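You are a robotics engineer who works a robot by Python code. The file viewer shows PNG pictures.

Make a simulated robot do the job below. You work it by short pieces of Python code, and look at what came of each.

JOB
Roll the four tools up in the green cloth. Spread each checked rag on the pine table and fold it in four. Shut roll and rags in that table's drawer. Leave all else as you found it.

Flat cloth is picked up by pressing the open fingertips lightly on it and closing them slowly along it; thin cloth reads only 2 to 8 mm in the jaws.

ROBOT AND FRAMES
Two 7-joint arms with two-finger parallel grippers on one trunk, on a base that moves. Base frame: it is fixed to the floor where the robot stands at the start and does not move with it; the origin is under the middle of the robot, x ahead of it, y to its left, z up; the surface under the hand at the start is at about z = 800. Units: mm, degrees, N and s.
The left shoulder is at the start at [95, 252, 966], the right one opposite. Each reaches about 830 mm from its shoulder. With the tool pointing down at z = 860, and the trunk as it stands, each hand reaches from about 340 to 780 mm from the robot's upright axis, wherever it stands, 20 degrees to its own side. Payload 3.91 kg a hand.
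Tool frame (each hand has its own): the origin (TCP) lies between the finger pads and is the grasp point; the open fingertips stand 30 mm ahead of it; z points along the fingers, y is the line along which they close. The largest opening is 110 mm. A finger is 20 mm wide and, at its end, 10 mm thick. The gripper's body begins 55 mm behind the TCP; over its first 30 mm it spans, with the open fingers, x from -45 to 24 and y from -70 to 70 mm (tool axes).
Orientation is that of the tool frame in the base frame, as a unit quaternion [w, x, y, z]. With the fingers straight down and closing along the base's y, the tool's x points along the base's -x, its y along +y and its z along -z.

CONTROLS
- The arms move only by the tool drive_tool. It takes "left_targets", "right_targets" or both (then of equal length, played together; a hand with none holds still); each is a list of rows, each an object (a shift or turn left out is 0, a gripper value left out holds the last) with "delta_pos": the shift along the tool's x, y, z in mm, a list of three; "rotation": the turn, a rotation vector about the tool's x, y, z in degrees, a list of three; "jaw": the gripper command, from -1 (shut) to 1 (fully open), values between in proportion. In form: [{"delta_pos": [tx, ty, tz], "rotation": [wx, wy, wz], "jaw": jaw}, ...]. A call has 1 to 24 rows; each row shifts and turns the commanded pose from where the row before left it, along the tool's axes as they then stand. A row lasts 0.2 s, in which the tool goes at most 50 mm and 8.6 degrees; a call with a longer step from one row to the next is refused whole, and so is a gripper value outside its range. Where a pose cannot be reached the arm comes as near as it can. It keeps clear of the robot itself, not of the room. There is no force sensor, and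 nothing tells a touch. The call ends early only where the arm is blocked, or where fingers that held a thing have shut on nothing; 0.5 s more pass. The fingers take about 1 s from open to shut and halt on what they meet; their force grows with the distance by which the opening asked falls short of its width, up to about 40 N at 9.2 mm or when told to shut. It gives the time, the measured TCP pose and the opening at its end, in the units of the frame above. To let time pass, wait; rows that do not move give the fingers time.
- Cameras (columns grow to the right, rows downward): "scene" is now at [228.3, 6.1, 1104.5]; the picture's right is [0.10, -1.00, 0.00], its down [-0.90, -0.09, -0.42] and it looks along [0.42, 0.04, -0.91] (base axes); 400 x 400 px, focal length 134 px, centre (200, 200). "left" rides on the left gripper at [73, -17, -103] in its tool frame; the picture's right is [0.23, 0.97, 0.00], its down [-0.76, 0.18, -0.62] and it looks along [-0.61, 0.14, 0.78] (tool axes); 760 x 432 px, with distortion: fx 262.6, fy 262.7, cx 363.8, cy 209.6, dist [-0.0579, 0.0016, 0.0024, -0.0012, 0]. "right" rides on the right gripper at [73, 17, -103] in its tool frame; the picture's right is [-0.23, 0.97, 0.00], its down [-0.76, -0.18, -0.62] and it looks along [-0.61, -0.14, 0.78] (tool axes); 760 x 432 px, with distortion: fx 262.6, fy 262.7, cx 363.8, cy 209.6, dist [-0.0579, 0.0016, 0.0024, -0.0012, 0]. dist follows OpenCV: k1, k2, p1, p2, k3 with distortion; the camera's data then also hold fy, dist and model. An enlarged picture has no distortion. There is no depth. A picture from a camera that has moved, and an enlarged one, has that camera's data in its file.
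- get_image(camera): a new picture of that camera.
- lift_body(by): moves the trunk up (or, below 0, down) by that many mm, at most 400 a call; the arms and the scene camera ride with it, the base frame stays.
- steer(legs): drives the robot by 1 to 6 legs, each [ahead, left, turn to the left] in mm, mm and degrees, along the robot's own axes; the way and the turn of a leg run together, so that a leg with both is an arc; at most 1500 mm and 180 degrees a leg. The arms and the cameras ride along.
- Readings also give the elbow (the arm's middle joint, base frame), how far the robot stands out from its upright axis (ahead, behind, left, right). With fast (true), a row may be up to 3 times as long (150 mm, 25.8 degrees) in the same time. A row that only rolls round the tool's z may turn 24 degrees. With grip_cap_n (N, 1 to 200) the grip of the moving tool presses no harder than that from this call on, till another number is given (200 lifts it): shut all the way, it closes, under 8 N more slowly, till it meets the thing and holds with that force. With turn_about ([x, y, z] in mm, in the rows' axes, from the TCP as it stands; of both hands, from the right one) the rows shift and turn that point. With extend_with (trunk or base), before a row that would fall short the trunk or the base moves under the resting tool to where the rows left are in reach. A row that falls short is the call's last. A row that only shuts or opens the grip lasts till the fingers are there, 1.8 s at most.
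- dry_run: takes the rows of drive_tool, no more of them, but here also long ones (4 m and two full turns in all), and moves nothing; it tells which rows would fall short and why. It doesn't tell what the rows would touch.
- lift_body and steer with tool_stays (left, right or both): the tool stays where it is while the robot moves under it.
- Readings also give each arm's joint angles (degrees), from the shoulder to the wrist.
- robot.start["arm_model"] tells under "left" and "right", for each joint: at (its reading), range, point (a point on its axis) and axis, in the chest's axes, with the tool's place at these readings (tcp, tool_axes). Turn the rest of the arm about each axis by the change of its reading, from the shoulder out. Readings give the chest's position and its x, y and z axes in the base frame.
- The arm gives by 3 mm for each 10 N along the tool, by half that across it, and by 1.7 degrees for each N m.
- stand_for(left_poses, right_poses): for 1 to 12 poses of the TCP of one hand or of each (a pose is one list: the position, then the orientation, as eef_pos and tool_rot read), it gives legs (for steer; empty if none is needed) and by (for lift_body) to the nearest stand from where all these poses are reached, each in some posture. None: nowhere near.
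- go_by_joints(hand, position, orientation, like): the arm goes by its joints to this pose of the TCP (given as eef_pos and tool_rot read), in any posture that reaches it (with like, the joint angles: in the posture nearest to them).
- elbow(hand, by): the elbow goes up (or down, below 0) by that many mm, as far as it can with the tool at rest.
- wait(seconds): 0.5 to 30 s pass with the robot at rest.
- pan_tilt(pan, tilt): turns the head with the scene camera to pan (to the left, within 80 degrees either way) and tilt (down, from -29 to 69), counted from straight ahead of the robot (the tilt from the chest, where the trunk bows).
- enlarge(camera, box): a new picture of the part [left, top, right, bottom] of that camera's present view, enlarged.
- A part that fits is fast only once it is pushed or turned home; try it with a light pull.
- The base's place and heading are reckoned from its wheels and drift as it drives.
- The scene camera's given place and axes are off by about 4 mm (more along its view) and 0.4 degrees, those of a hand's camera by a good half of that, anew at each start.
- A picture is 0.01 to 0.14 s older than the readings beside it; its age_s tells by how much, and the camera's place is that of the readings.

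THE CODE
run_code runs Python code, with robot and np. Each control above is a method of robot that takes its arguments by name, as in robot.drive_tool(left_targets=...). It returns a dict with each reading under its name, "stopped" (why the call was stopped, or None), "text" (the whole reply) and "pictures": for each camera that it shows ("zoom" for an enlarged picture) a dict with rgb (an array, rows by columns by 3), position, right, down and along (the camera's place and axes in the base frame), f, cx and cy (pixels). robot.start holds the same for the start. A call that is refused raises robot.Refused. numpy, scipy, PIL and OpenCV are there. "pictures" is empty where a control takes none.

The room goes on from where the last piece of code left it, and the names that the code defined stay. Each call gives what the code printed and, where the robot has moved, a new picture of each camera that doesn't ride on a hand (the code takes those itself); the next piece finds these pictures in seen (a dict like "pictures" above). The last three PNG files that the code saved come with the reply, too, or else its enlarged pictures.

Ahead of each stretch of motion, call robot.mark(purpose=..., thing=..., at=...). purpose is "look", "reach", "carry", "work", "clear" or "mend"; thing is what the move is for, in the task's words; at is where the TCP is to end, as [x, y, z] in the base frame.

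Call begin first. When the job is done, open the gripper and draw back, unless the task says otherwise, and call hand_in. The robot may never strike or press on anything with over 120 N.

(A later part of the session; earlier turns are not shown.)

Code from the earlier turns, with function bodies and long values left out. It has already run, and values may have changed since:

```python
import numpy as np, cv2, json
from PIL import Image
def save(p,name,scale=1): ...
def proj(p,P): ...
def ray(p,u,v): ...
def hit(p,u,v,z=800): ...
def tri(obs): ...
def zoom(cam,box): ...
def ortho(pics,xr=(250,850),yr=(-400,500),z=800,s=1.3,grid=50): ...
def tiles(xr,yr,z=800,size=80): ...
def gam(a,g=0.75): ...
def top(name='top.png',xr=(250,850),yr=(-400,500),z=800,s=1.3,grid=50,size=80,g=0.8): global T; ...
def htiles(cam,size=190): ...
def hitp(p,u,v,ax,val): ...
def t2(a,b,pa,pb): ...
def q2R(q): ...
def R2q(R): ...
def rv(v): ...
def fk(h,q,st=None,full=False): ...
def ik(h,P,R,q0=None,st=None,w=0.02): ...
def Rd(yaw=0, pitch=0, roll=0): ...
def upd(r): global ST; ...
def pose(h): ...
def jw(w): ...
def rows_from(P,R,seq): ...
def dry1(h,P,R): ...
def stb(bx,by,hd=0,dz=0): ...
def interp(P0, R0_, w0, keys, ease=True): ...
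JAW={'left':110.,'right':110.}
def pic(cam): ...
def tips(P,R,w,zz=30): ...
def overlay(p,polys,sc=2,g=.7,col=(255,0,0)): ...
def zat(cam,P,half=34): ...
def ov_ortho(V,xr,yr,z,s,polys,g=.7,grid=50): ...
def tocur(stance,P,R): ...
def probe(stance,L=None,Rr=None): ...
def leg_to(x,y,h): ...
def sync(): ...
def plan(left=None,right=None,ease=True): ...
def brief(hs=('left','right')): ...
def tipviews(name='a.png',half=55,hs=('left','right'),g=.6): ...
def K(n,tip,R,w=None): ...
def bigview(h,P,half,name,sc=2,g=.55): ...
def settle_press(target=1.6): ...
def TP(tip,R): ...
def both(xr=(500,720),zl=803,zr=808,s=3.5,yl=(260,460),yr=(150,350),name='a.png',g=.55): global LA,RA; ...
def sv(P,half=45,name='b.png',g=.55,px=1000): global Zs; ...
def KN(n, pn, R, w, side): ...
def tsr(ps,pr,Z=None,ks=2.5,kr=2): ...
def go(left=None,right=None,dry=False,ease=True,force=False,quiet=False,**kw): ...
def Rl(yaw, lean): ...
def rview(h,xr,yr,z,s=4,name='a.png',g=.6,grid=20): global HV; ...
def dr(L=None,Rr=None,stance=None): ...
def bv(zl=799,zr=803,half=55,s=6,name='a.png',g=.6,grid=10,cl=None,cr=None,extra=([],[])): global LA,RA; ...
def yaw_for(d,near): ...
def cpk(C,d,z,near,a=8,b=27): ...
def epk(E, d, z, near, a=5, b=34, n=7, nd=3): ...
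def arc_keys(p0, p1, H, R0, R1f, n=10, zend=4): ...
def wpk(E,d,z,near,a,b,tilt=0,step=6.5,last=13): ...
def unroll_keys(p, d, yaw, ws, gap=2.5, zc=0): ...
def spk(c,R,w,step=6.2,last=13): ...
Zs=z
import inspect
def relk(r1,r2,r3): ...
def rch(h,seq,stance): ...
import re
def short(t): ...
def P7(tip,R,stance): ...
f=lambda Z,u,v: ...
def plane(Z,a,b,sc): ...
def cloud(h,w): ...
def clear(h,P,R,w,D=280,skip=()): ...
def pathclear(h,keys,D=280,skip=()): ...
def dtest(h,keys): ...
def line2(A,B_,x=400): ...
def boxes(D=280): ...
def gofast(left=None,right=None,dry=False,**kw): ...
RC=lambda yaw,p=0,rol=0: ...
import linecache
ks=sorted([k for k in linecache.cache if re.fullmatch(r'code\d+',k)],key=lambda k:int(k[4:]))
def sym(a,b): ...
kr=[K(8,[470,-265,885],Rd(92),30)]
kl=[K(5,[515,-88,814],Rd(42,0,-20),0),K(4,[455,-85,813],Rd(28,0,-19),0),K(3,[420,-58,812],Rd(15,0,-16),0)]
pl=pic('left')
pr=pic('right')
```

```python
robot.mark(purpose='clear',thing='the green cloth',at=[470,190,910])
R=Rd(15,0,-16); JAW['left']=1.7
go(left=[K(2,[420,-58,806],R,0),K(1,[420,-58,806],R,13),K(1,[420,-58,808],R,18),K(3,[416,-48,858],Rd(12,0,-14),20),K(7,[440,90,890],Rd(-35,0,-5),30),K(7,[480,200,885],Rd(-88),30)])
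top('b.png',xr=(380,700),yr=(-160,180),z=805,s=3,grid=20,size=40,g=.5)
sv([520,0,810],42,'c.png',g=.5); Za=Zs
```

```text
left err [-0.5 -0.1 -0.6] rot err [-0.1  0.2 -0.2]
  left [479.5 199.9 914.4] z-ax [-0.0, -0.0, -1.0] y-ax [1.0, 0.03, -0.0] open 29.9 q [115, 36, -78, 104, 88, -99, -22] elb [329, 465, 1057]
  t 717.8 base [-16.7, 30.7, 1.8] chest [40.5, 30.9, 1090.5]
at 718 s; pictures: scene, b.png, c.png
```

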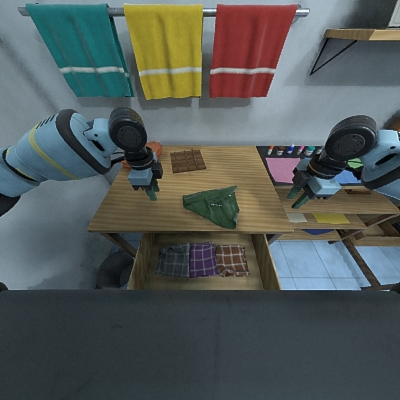

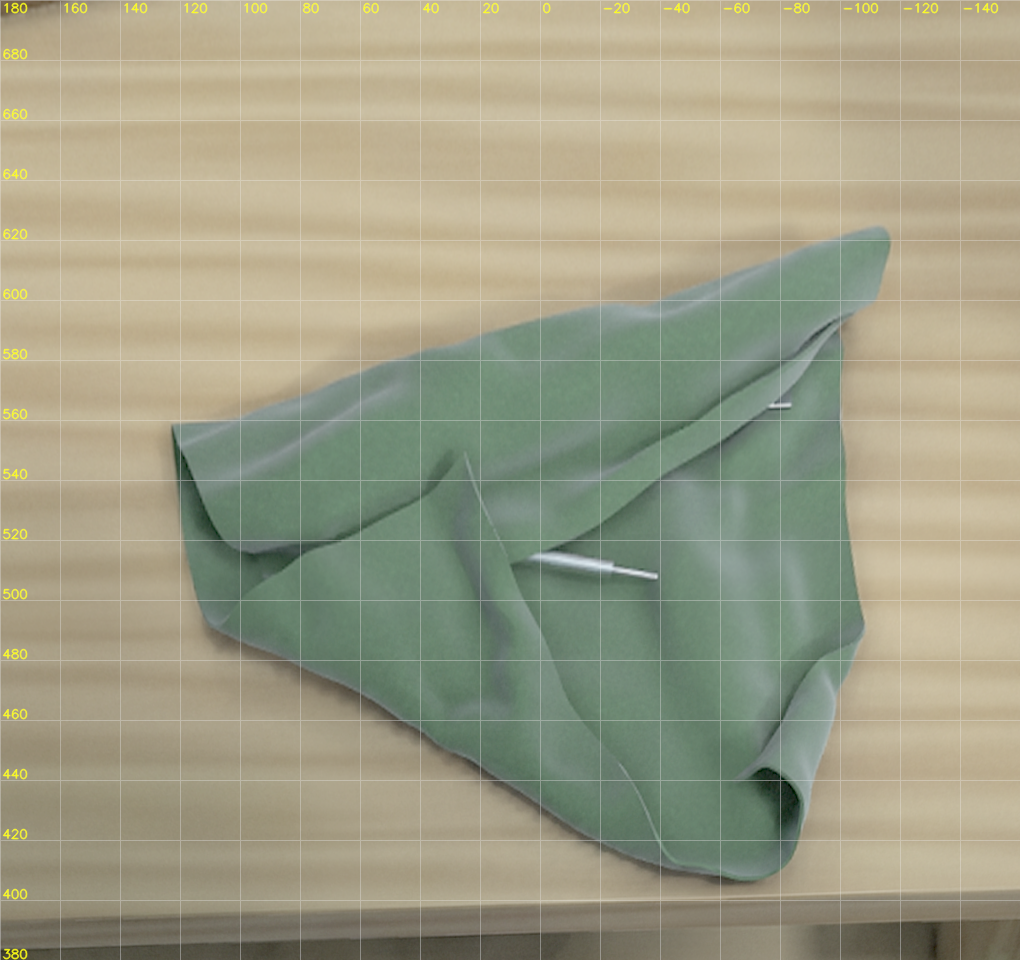

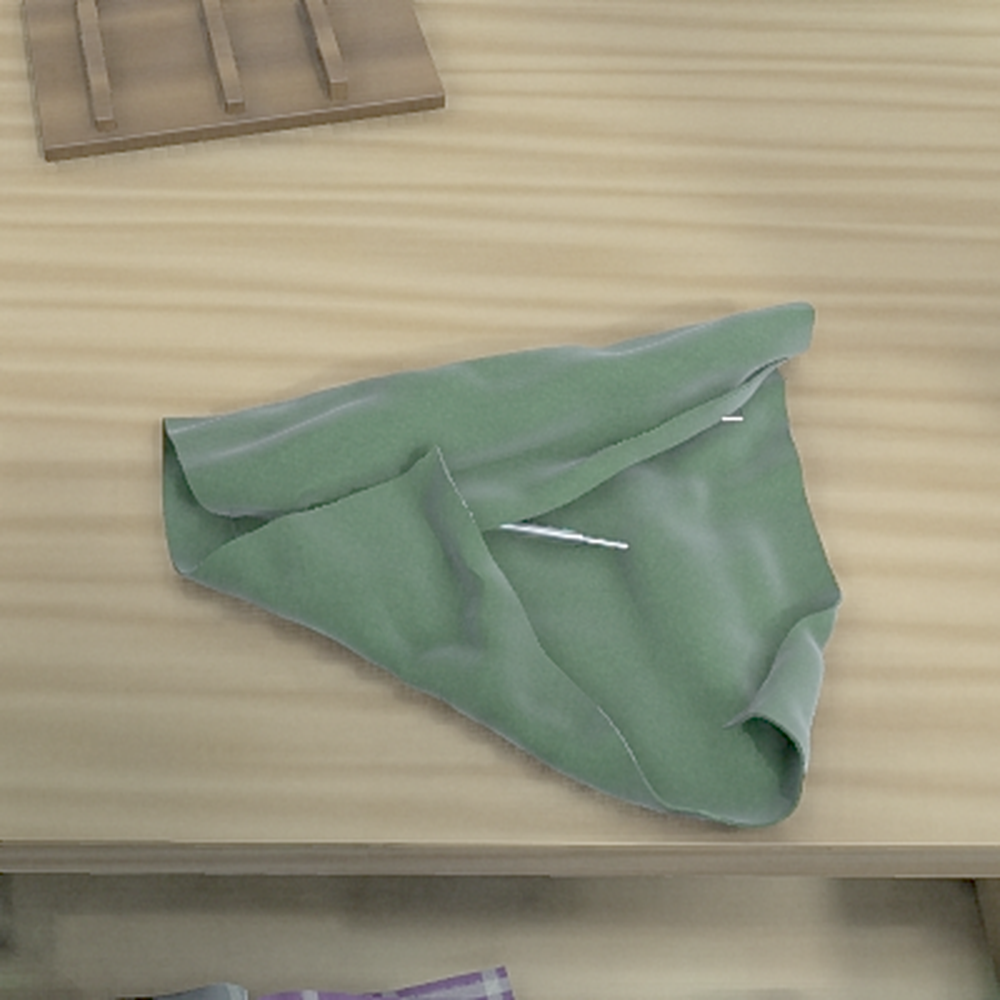

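```python
robot.mark(purpose='mend',thing='the green cloth (open the near corners)',at=[535,40,885])
go(left=[K(7,[535,42,858],Rd(-88),34)],right=[K(7,[445,-98,852],Rd(92),30)])
LA=htiles('left'); RA=htiles('right')
a=ov_ortho(LA,(440,620),(-30,140),815,4.5,tips(*pose('left'),34),grid=10,g=.5)
b=ov_ortho(RA,(390,570),(-150,10),812,4.5,tips(*pose('right'),30),grid=10,g=.5)
Image.fromarray(np.hstack([a,b])).save('a.png')
zl=bigview('left',[530,40,815],90,'b.png',sc=2,g=.5); zr=bigview('right',[450,-85,815],90,'c.png',sc=2,g=.5)
```

```text
left err [-0.6 -0.7 -0.2] rot err [ 0.1  0.1 -0.1]
  right err [-0.5  0.3  0. ] rot err [-0.   0.2 -0.1]
  left [534.4  41.3 887.8] z-ax [-0.0, 0.0, -1.0] y-ax [1.0, 0.03, -0.0] open 33.0 q [116, 7, -82, 76, 83, -96, -22] elb [381, 308, 1053]
  right [444.5 -97.7 882. ] z-ax [-0.0, -0.0, -1.0] y-ax [-1.0, -0.03, 0.0] open 30.3 q [112, 38, -81, 114, 85, -96, -14] elb [351, -390, 1041]
  t 719.6 base [-16.7, 30.7, 1.8] chest [40.5, 30.9, 1090.0]
at 720 s; pictures: scene, a.png, b.png, c.png
```

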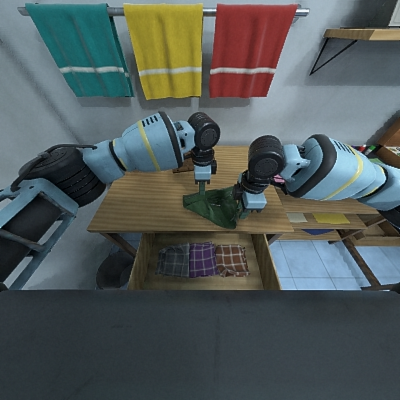

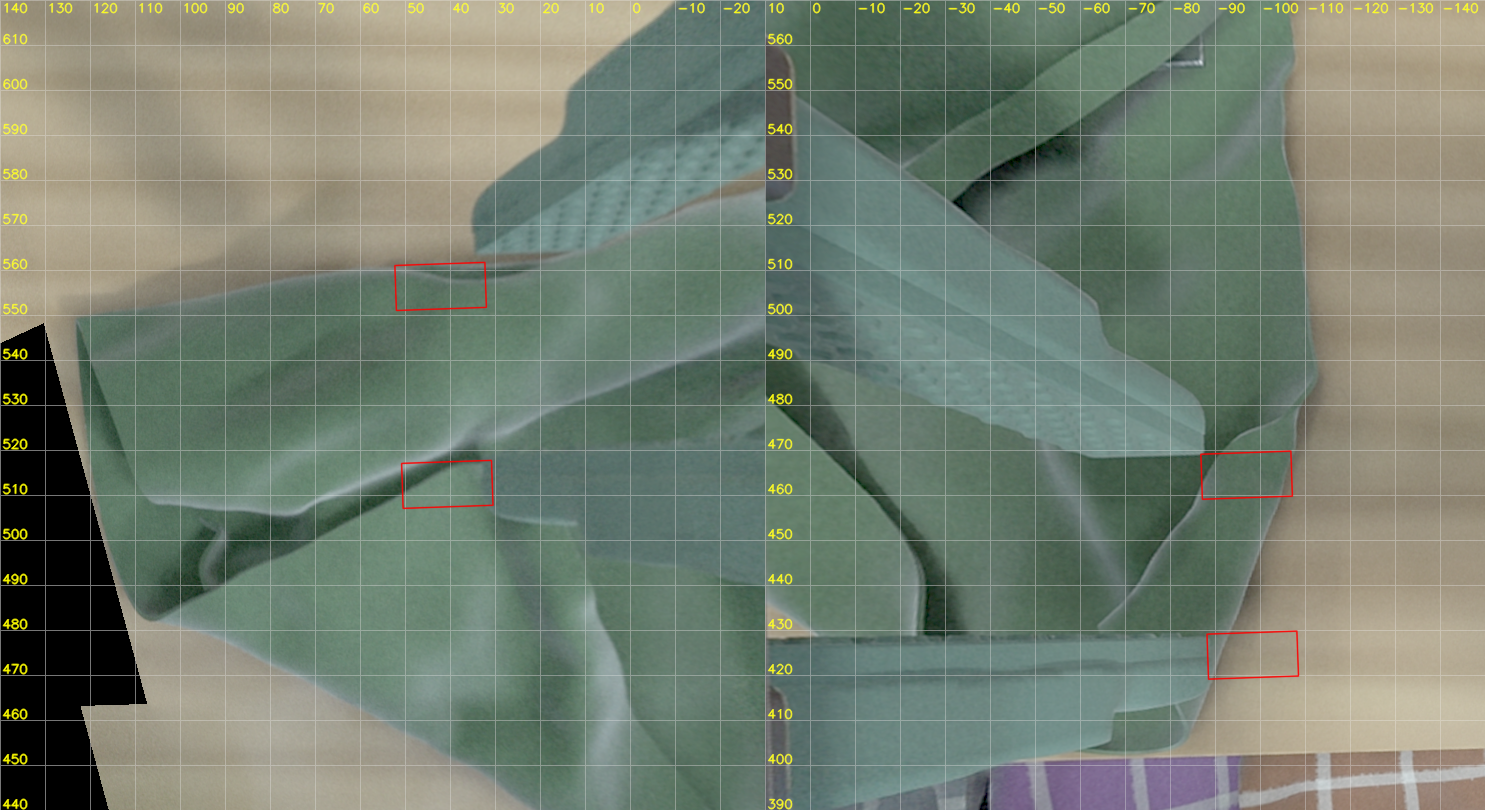

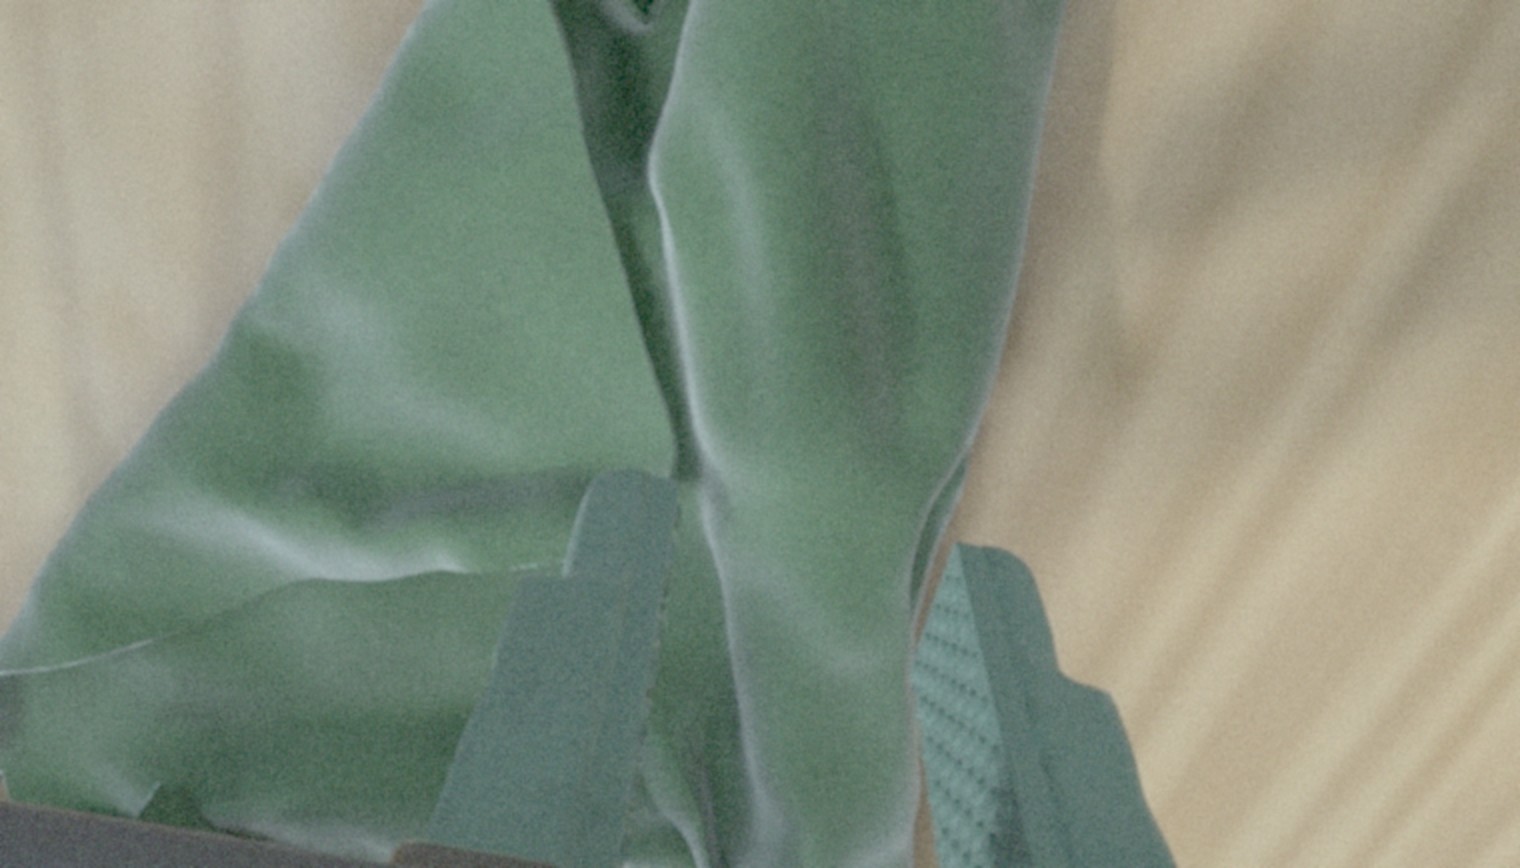

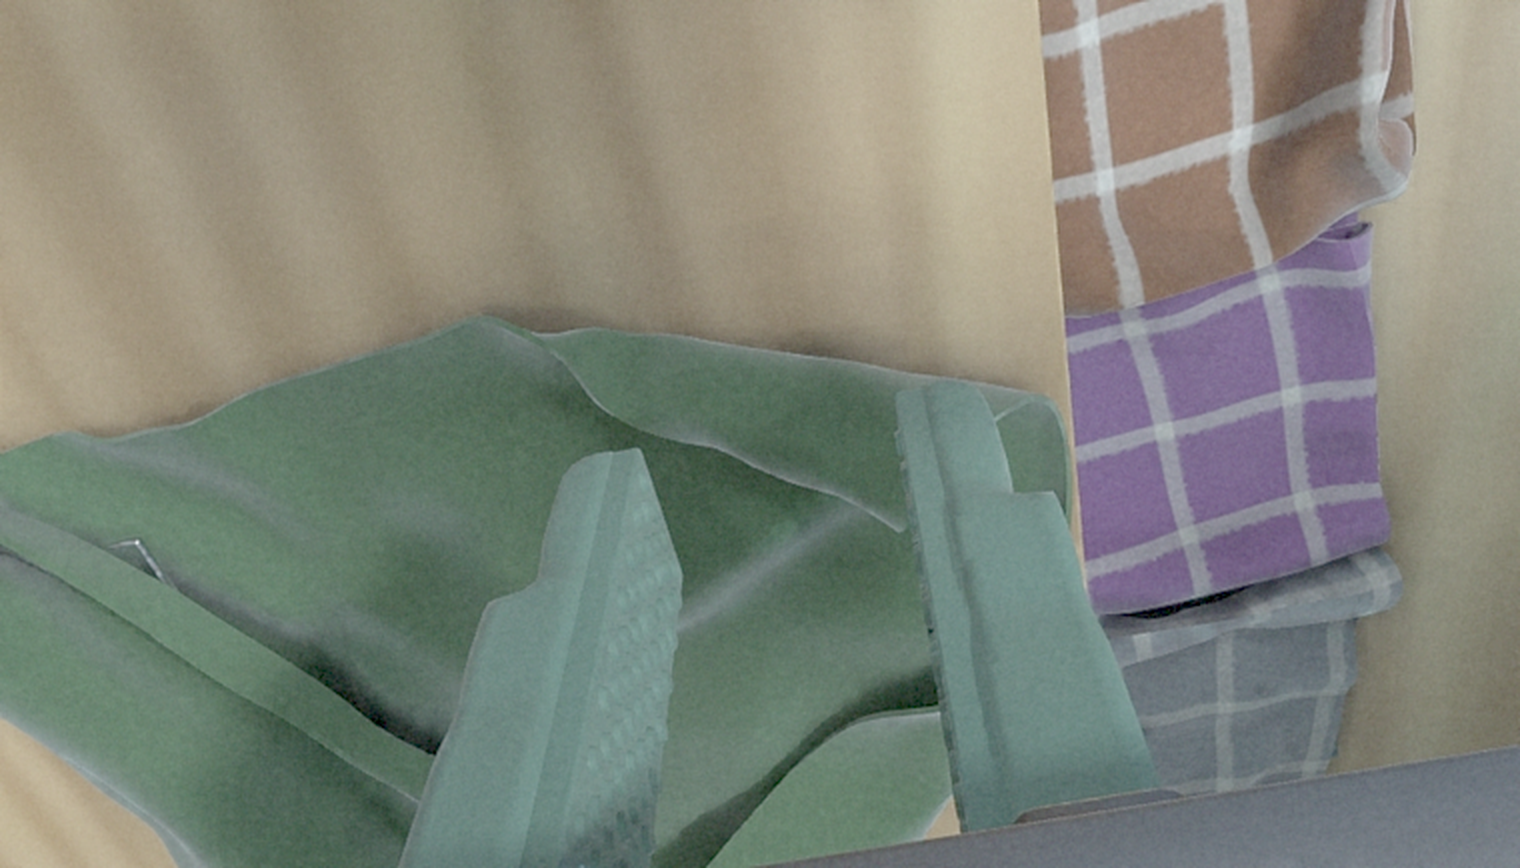

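```python
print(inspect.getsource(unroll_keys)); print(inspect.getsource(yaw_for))
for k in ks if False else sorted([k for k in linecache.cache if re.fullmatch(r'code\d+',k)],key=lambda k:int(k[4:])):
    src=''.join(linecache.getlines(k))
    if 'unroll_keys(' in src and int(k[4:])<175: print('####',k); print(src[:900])
Zn=Za
def shifted(Z,d): 
    Z2=dict(Z); Z2['position']=Z['position']+np.array(d,float); return Z2
Zn2=shifted(Zn,(-8,-1,0))
for nm,a,b in [('edge kink',(330,578),(485,585)),('edge low',(0,674),(605,708))]: print(nm,tri([(zl,a[0]/2,a[1]/2),f(Zn2,*b)]))
print('R tip',tri([(zr,900/2,530/2),f(shifted(Zn,(-4,-3,0)),726,727)]))
print('blue tip',tri([(zr,139/2,541/2),f(shifted(Zn,(-4,-3,0)),743,418)]))
for z in (815,825,835): print(z,hit(Zn2,438/2.5,447/2.5,z),hit(Zn2,485/2.5,533/2.5,z),hit(zl,565/2,568/2,z),hit(zl,330/2,578/2,z))
```

```text
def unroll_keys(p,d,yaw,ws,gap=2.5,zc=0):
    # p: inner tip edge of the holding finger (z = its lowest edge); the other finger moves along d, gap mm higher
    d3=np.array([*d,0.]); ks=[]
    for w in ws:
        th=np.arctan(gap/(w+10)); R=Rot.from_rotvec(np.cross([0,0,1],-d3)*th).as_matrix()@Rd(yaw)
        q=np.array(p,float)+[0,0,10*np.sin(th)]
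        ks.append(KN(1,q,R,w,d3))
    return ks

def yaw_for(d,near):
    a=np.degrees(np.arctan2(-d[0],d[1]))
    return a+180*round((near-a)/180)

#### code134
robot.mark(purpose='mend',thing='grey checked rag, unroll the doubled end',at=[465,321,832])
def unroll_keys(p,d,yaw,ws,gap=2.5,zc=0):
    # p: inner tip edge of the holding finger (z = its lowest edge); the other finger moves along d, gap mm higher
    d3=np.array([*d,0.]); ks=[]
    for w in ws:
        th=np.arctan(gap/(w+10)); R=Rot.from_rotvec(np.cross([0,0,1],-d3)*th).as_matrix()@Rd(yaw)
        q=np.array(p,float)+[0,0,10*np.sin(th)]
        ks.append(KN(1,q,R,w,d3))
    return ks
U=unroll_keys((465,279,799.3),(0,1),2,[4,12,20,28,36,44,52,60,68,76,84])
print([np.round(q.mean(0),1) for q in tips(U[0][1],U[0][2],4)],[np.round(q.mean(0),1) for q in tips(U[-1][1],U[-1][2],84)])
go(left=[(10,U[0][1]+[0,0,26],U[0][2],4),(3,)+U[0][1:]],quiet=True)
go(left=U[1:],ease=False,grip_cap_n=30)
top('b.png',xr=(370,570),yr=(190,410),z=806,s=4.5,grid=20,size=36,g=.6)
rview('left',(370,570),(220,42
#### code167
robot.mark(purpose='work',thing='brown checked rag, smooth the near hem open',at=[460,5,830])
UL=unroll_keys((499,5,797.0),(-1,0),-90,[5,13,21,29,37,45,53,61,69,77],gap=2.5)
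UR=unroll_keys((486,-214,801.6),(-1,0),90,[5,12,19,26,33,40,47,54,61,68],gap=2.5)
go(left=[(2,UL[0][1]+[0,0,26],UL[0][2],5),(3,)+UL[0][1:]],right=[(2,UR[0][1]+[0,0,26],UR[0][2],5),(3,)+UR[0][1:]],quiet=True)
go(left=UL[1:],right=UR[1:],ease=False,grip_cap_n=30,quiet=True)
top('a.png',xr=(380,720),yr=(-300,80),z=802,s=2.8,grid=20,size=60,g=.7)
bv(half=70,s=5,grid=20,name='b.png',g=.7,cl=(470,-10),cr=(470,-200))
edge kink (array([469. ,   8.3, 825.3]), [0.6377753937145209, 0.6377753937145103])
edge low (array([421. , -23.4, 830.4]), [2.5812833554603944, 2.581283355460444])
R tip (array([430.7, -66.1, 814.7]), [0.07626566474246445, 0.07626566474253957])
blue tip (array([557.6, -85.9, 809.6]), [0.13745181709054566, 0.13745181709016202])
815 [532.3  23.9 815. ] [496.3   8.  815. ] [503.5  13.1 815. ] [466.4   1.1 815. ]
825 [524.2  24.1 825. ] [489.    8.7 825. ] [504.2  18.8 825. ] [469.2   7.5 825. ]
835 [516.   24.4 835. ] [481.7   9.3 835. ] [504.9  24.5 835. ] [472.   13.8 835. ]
at 720 s; pictures: none, as the robot has not moved
```

```python
robot.mark(purpose='mend',thing='the green cloth (take the near left corner)',at=[494,24,840])
R=Rd(-164); dE=np.array([-0.276,0.961,0]); pE=np.array([497,15,810.])-dE*9
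JAW['left']=33
go(left=[K(7,[500,28,848],Rd(-145),36),KN(3,pE+[0,0,20],R,36,dE),KN(3,pE,R,36,dE)],right=[K(6,[445,-160,852],Rd(92),20)])
tipviews('a.png',70,('left',),g=.5); sv([495,20,815],26,'b.png',g=.5)
```

```text
left err [-0.4  0.2 -0.5] rot err [0.1 0.1 0.1]
  right err [-0.4 -0.7  0. ] rot err [ 0.1  0.1 -0.1]
  left [494.1  23.9 839.5] z-ax [-0.0, 0.0, -1.0] y-ax [0.28, -0.96, -0.0] open 36.0 q [112, 8, -88, 83, 82, -90, -90] elb [378, 309, 1032]
  right [ 444.6 -160.7  882. ] z-ax [-0.0, 0.0, -1.0] y-ax [-1.0, -0.03, 0.0] open 21.1 q [111, 48, -79, 117, 86, -96, -21] elb [315, -439, 1043]
  t 722.5 base [-16.7, 30.7, 1.8] chest [40.3, 30.9, 1091.0]
at 723 s; pictures: scene, a.png, b.png
```

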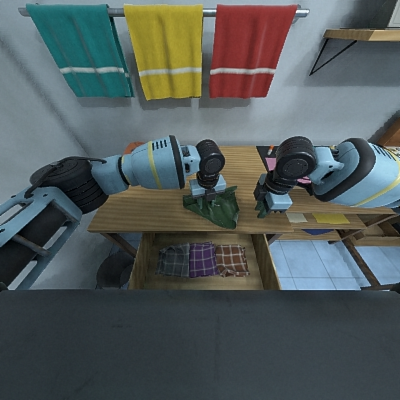

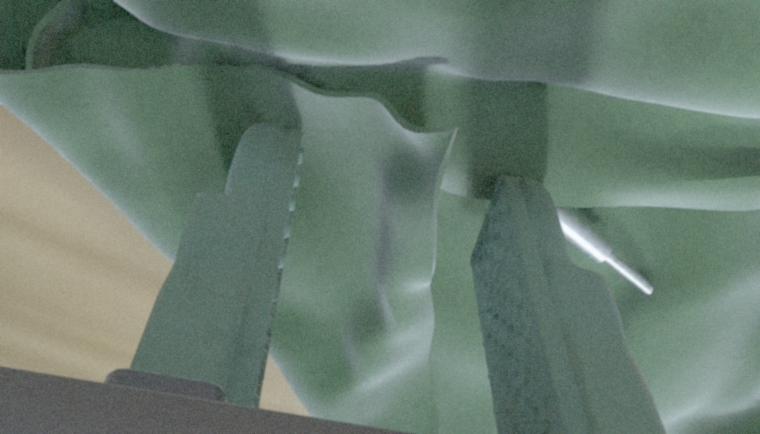

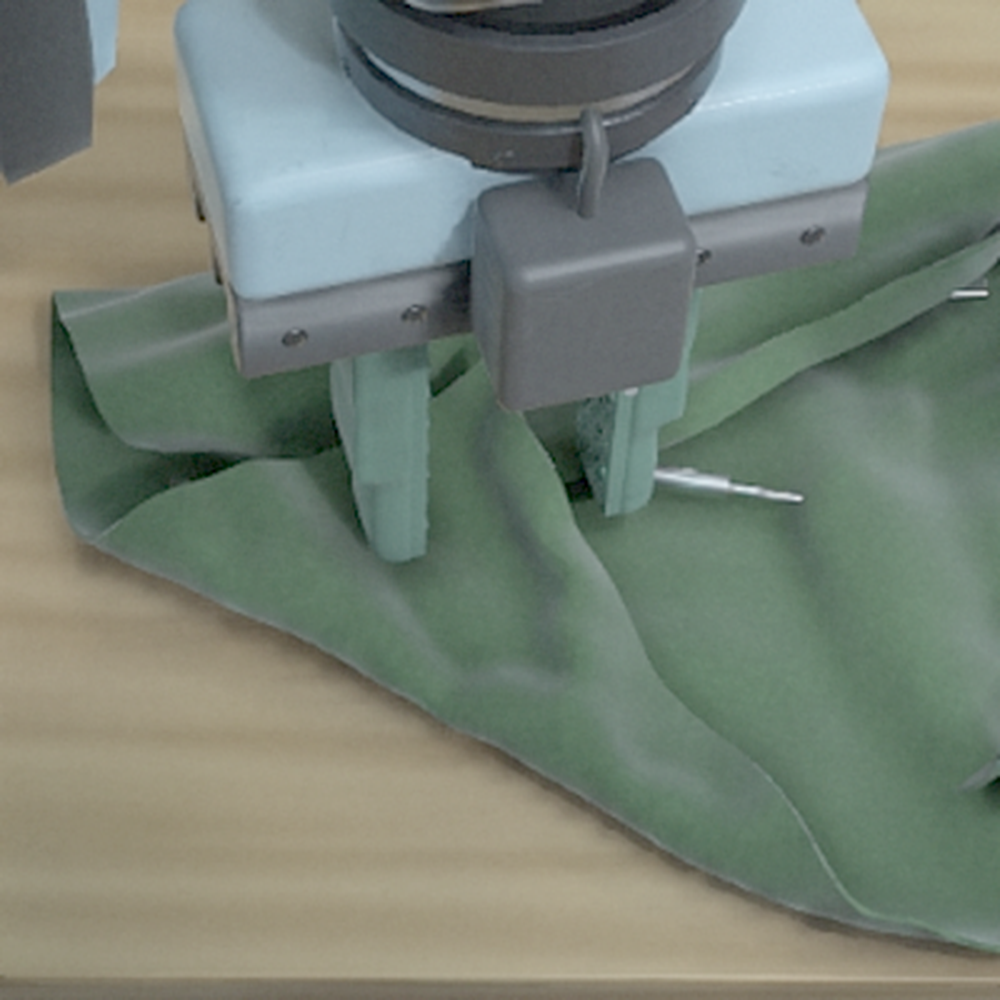

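```python
ks=[KN(1,pE+dE*a+[0,0,z],R,w,dE) for a,z,w in ((2,0,30),(4,.3,24),(6,.6,18),(8,1,12),(10,1.5,0),(10,2,0),(10,3,0))]
go(left=ks,ease=False,grip_cap_n=20,quiet=True)
tipviews('c.png',70,('left',),g=.5)
go(left=[K(4,[478,32,846],Rd(-145),0)])
tipviews('a.png',110,('left',),g=.5); sv([480,30,820],32,'b.png',g=.5)
```

```text
left err [-0.6 -0.2 -0.9] rot err [ 0.1  0.1 -0. ]
  left err [ 0.  -0.5 -0.5] rot err [-0.1  0.2  0. ]
  left [478.   31.5 875.5] z-ax [-0.0, -0.0, -1.0] y-ax [0.57, -0.82, -0.0] open 2.4 q [114, 10, -84, 89, 83, -95, -68] elb [379, 323, 1044]
  t 726.6 base [-16.6, 30.7, 1.8] chest [40.3, 30.8, 1091.0]
at 727 s; pictures: scene, c.png, a.png, b.png
```

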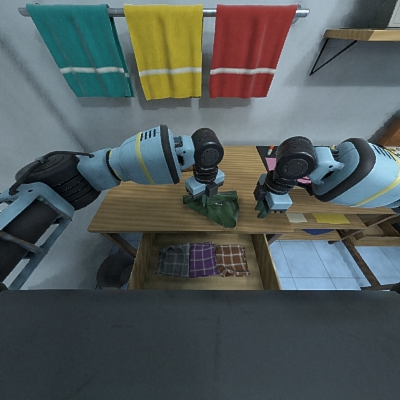

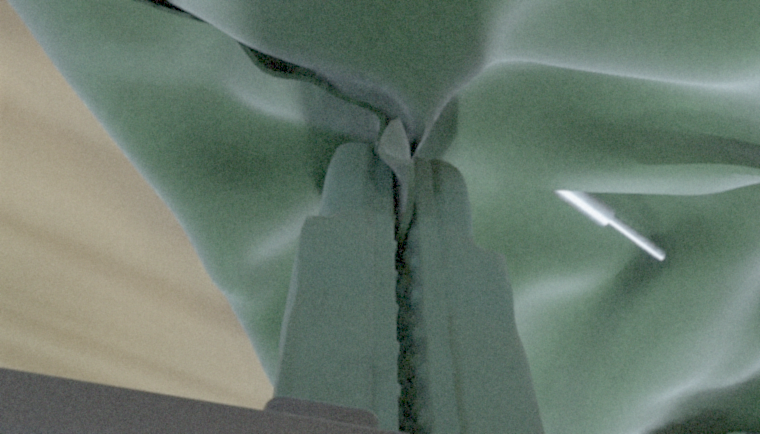

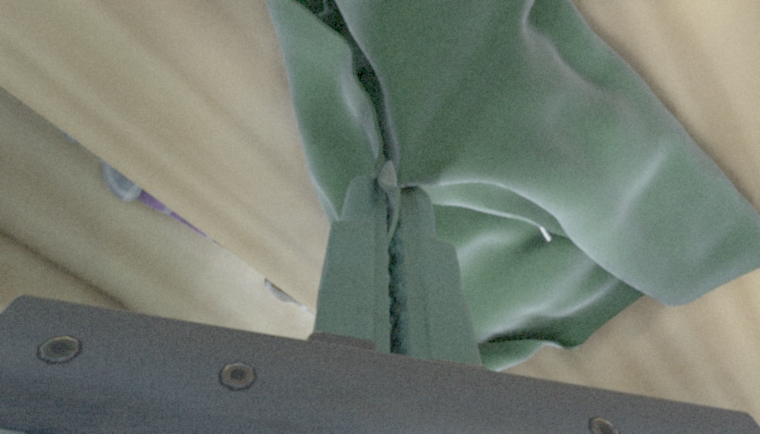

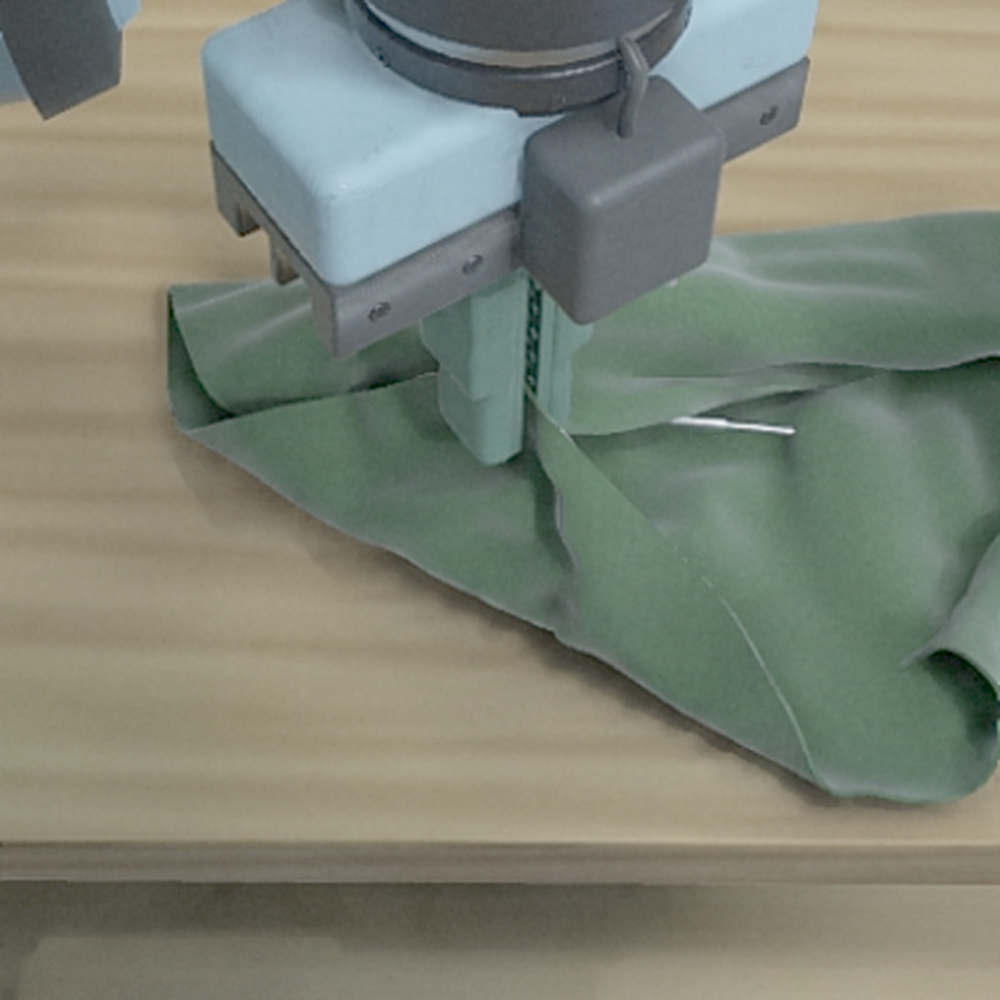

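```python
JAW['left']=2.4
def hd(a): return np.array([np.cos(np.radians(a)),np.sin(np.radians(a)),0])
ks=[KN(1,[476,32,842],Rd(-145),14,hd(125)),KN(1,[472,35,830],Rd(-142),22,hd(128)),KN(2,[458,43,816],Rd(-132),26,hd(138)),KN(3,[428,62,809],Rd(-115),26,hd(155)),KN(3,[392,88,806],Rd(-102),26,hd(168)),KN(2,[378,98,812],Rd(-98),26,hd(172)),K(4,[420,135,860],Rd(-90),30)]
go(left=ks)
top('b.png',xr=(360,700),yr=(-160,180),z=805,s=3,grid=20,size=40,g=.5)
```

```text
left err [-0.3 -0.3 -0.1] rot err [ 0.   0.  -0.2]
  left [419.7 134.7 889.9] z-ax [0.0, 0.0, -1.0] y-ax [1.0, -0.0, 0.0] open 29.9 q [112, 30, -80, 114, 85, -98, -9] elb [346, 431, 1038]
  t 730.7 base [-16.7, 30.7, 1.8] chest [40.4, 30.8, 1090.4]
at 731 s; pictures: scene, b.png
```

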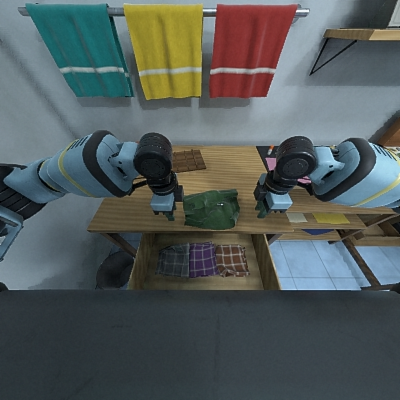

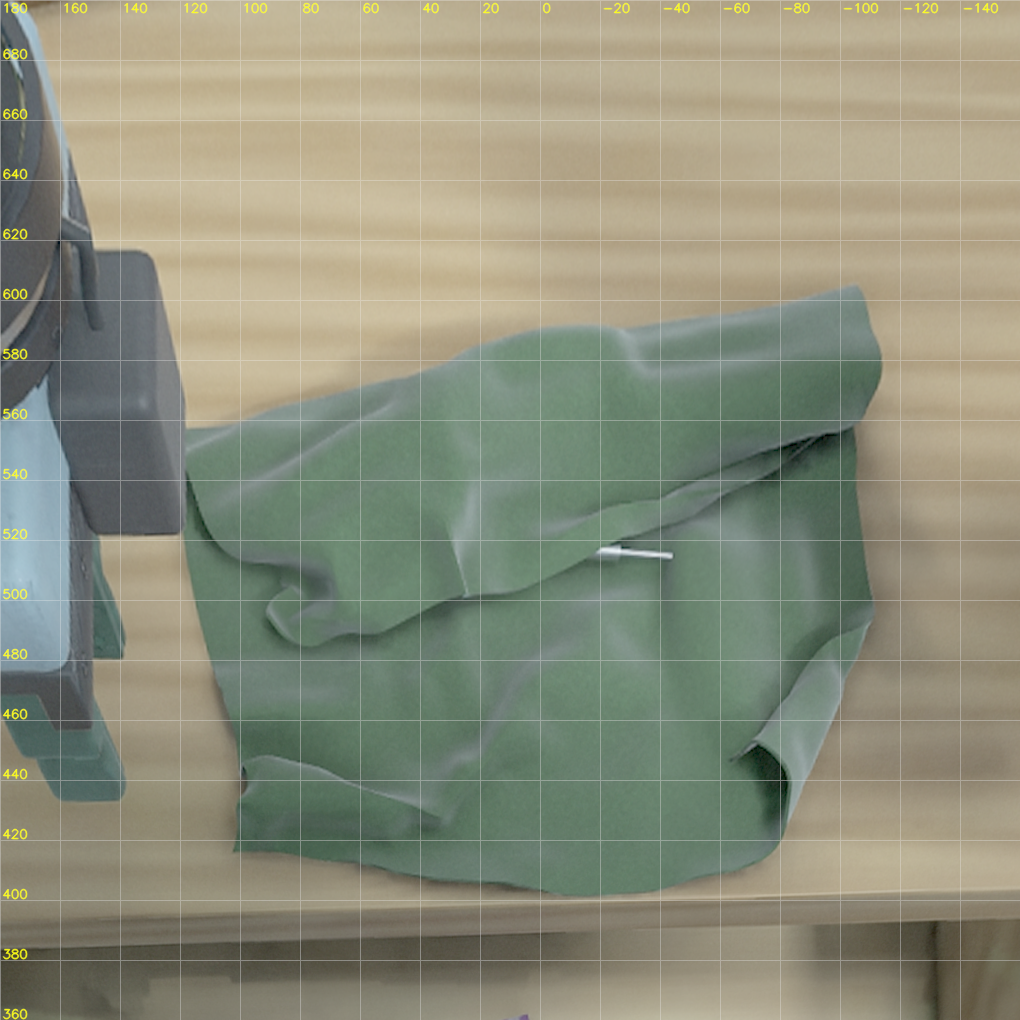

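```python
robot.mark(purpose='mend',thing='the green cloth (open the inner flap)',at=[512,105,885])
go(left=[K(5,[510,118,858],Rd(-80),36)],right=[K(5,[548,-112,872],Rd(98),40)])
LA=htiles('left'); RA=htiles('right')
a=ov_ortho(LA,(450,600),(0,150),812,5,tips(*pose('left'),36),grid=10,g=.5)
b=ov_ortho(RA,(480,630),(-140,10),820,5,tips(*pose('right'),40),grid=10,g=.5)
Image.fromarray(np.hstack([a,b])).save('a.png')
zl=bigview('left',[515,90,812],75,'b.png',sc=2,g=.45); zr=bigview('right',[555,-85,815],75,'c.png',sc=2,g=.45)
```

```text
left err [ 0.1 -0.4 -0.2] rot err [ 0.2 -0.1 -0. ]
  right err [-0.6  0.3  0.6] rot err [-0.1 -0.1  0.2]
  left [510.1 117.6 887.8] z-ax [0.0, 0.0, -1.0] y-ax [0.98, 0.17, 0.0] open 36.0 q [113, 21, -80, 92, 82, -98, -13] elb [364, 386, 1041]
  right [ 547.4 -111.7  902.6] z-ax [0.0, -0.0, -1.0] y-ax [-0.99, -0.14, -0.0] open 40.1 q [116, 32, -80, 90, 85, -97, -38] elb [368, -361, 1057]
  t 732.3 base [-16.7, 30.7, 1.8] chest [40.3, 30.8, 1090.7]
at 732 s; pictures: scene, a.png, b.png, c.png
```

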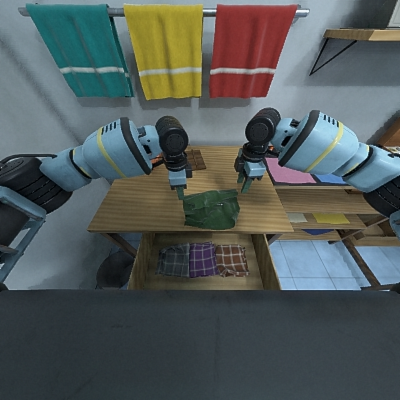

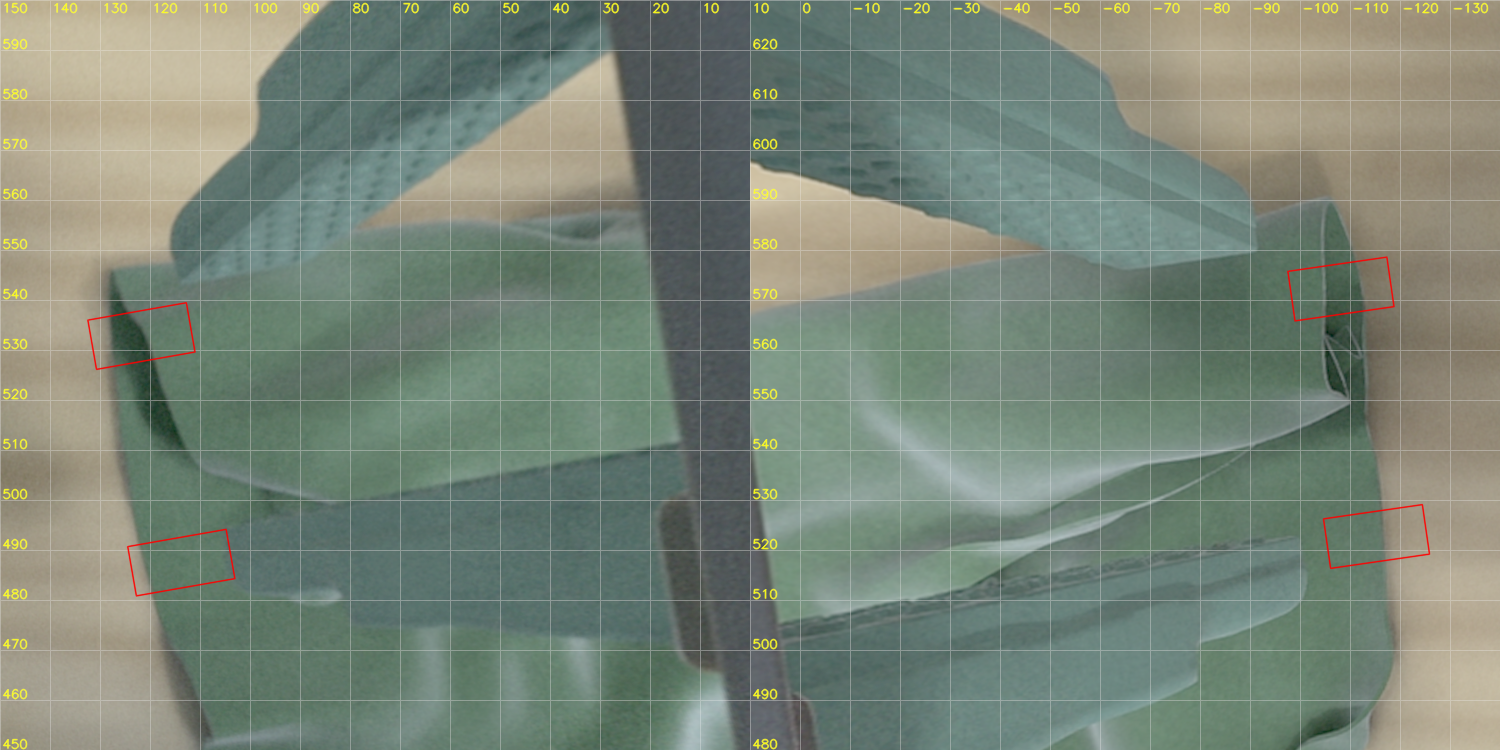

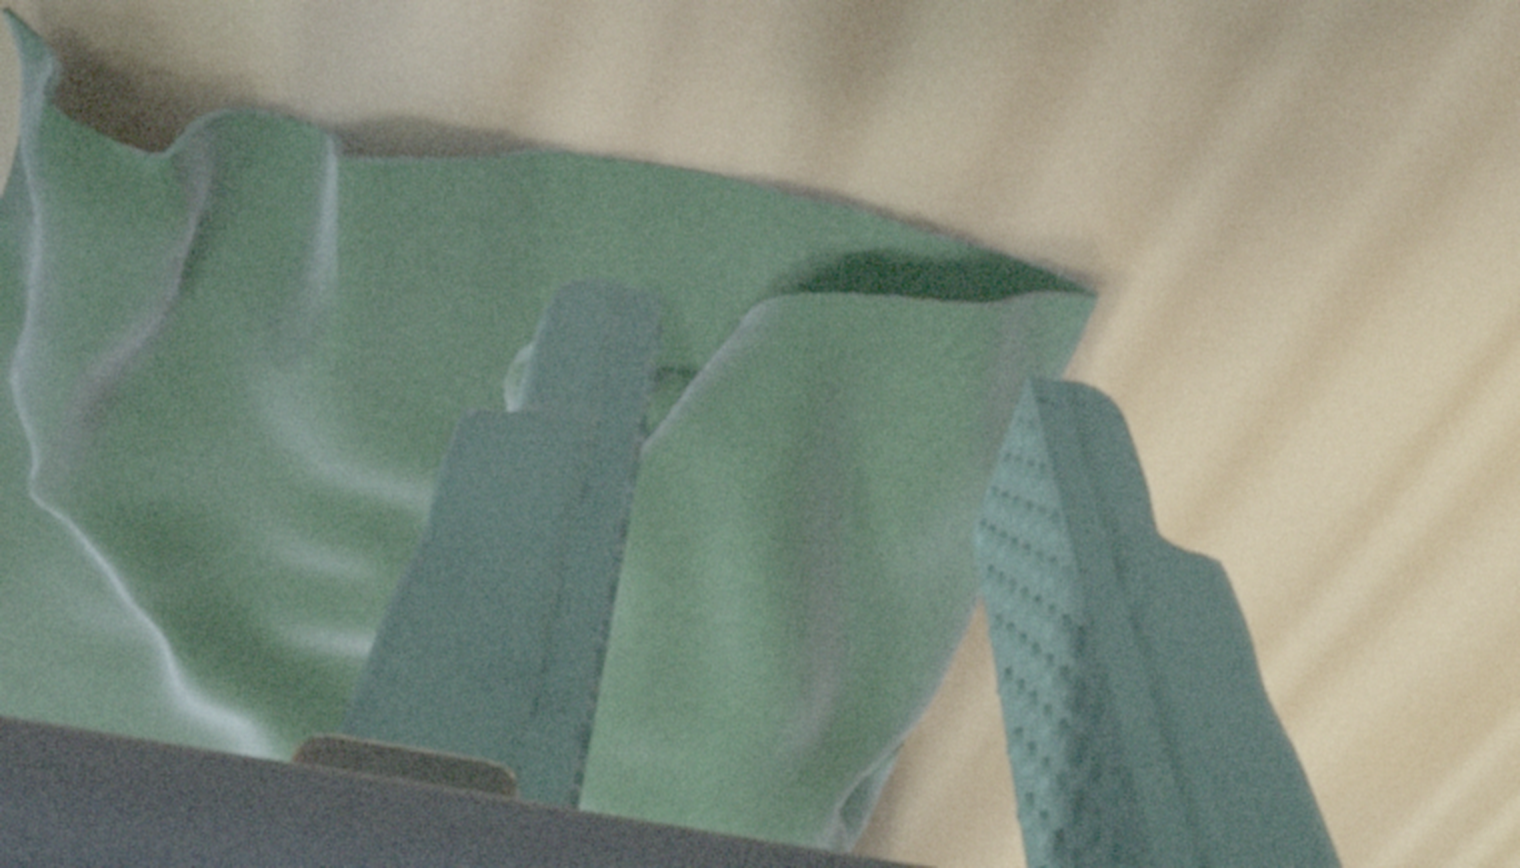

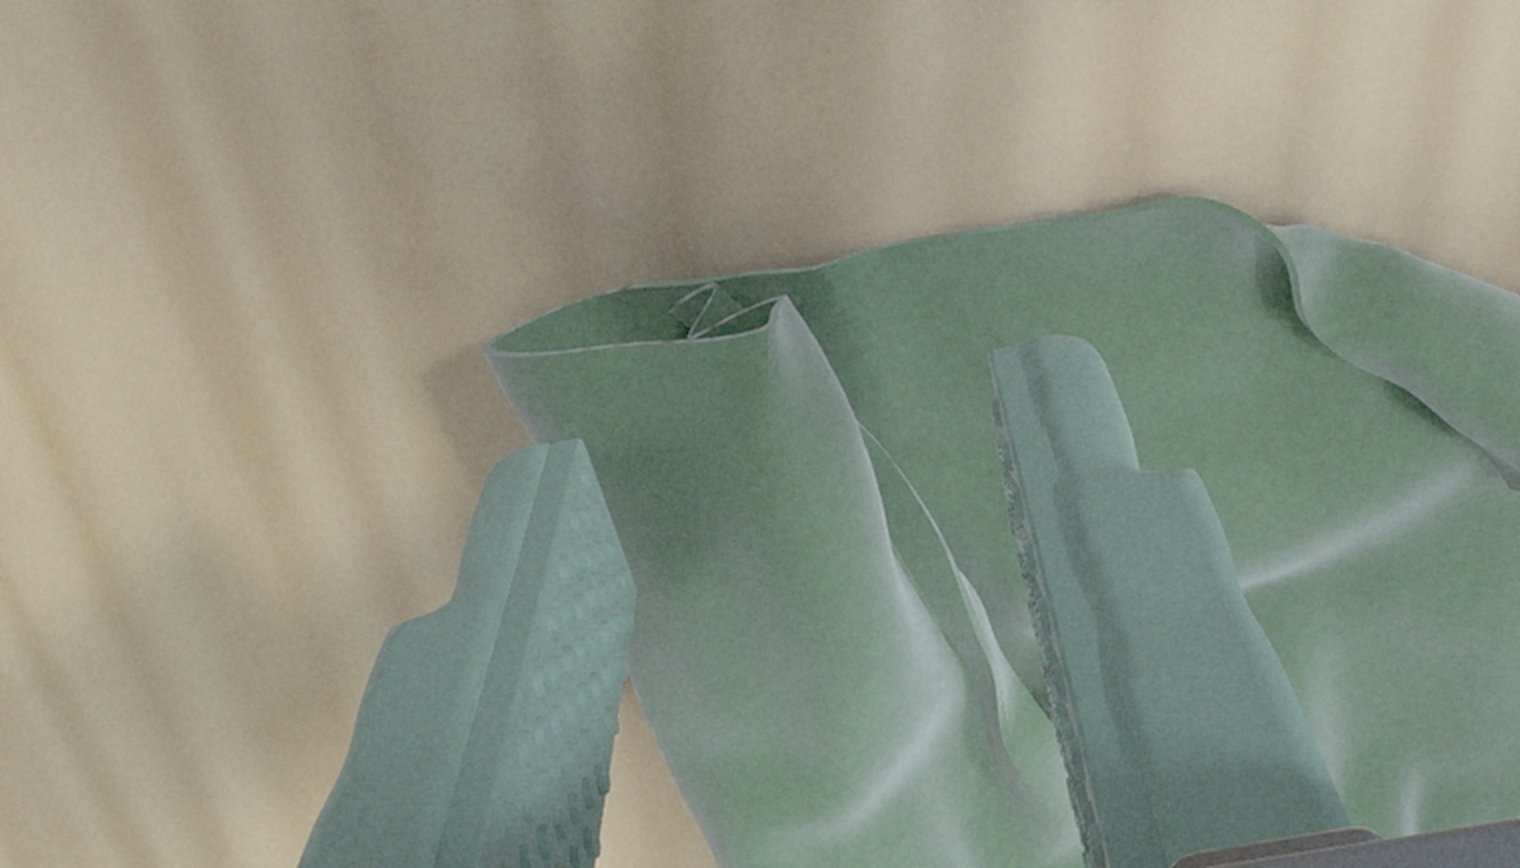

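```python
sv([525,-30,812],18,'b.png',g=.45); Zc=Zs
zr=bigview('right',[520,-35,812],42,'a.png',sc=2,g=.45)
print(zr['position'])
```

```text
[ 540.7 -187.1 1004.6]
at 732 s; pictures: b.png, a.png
```

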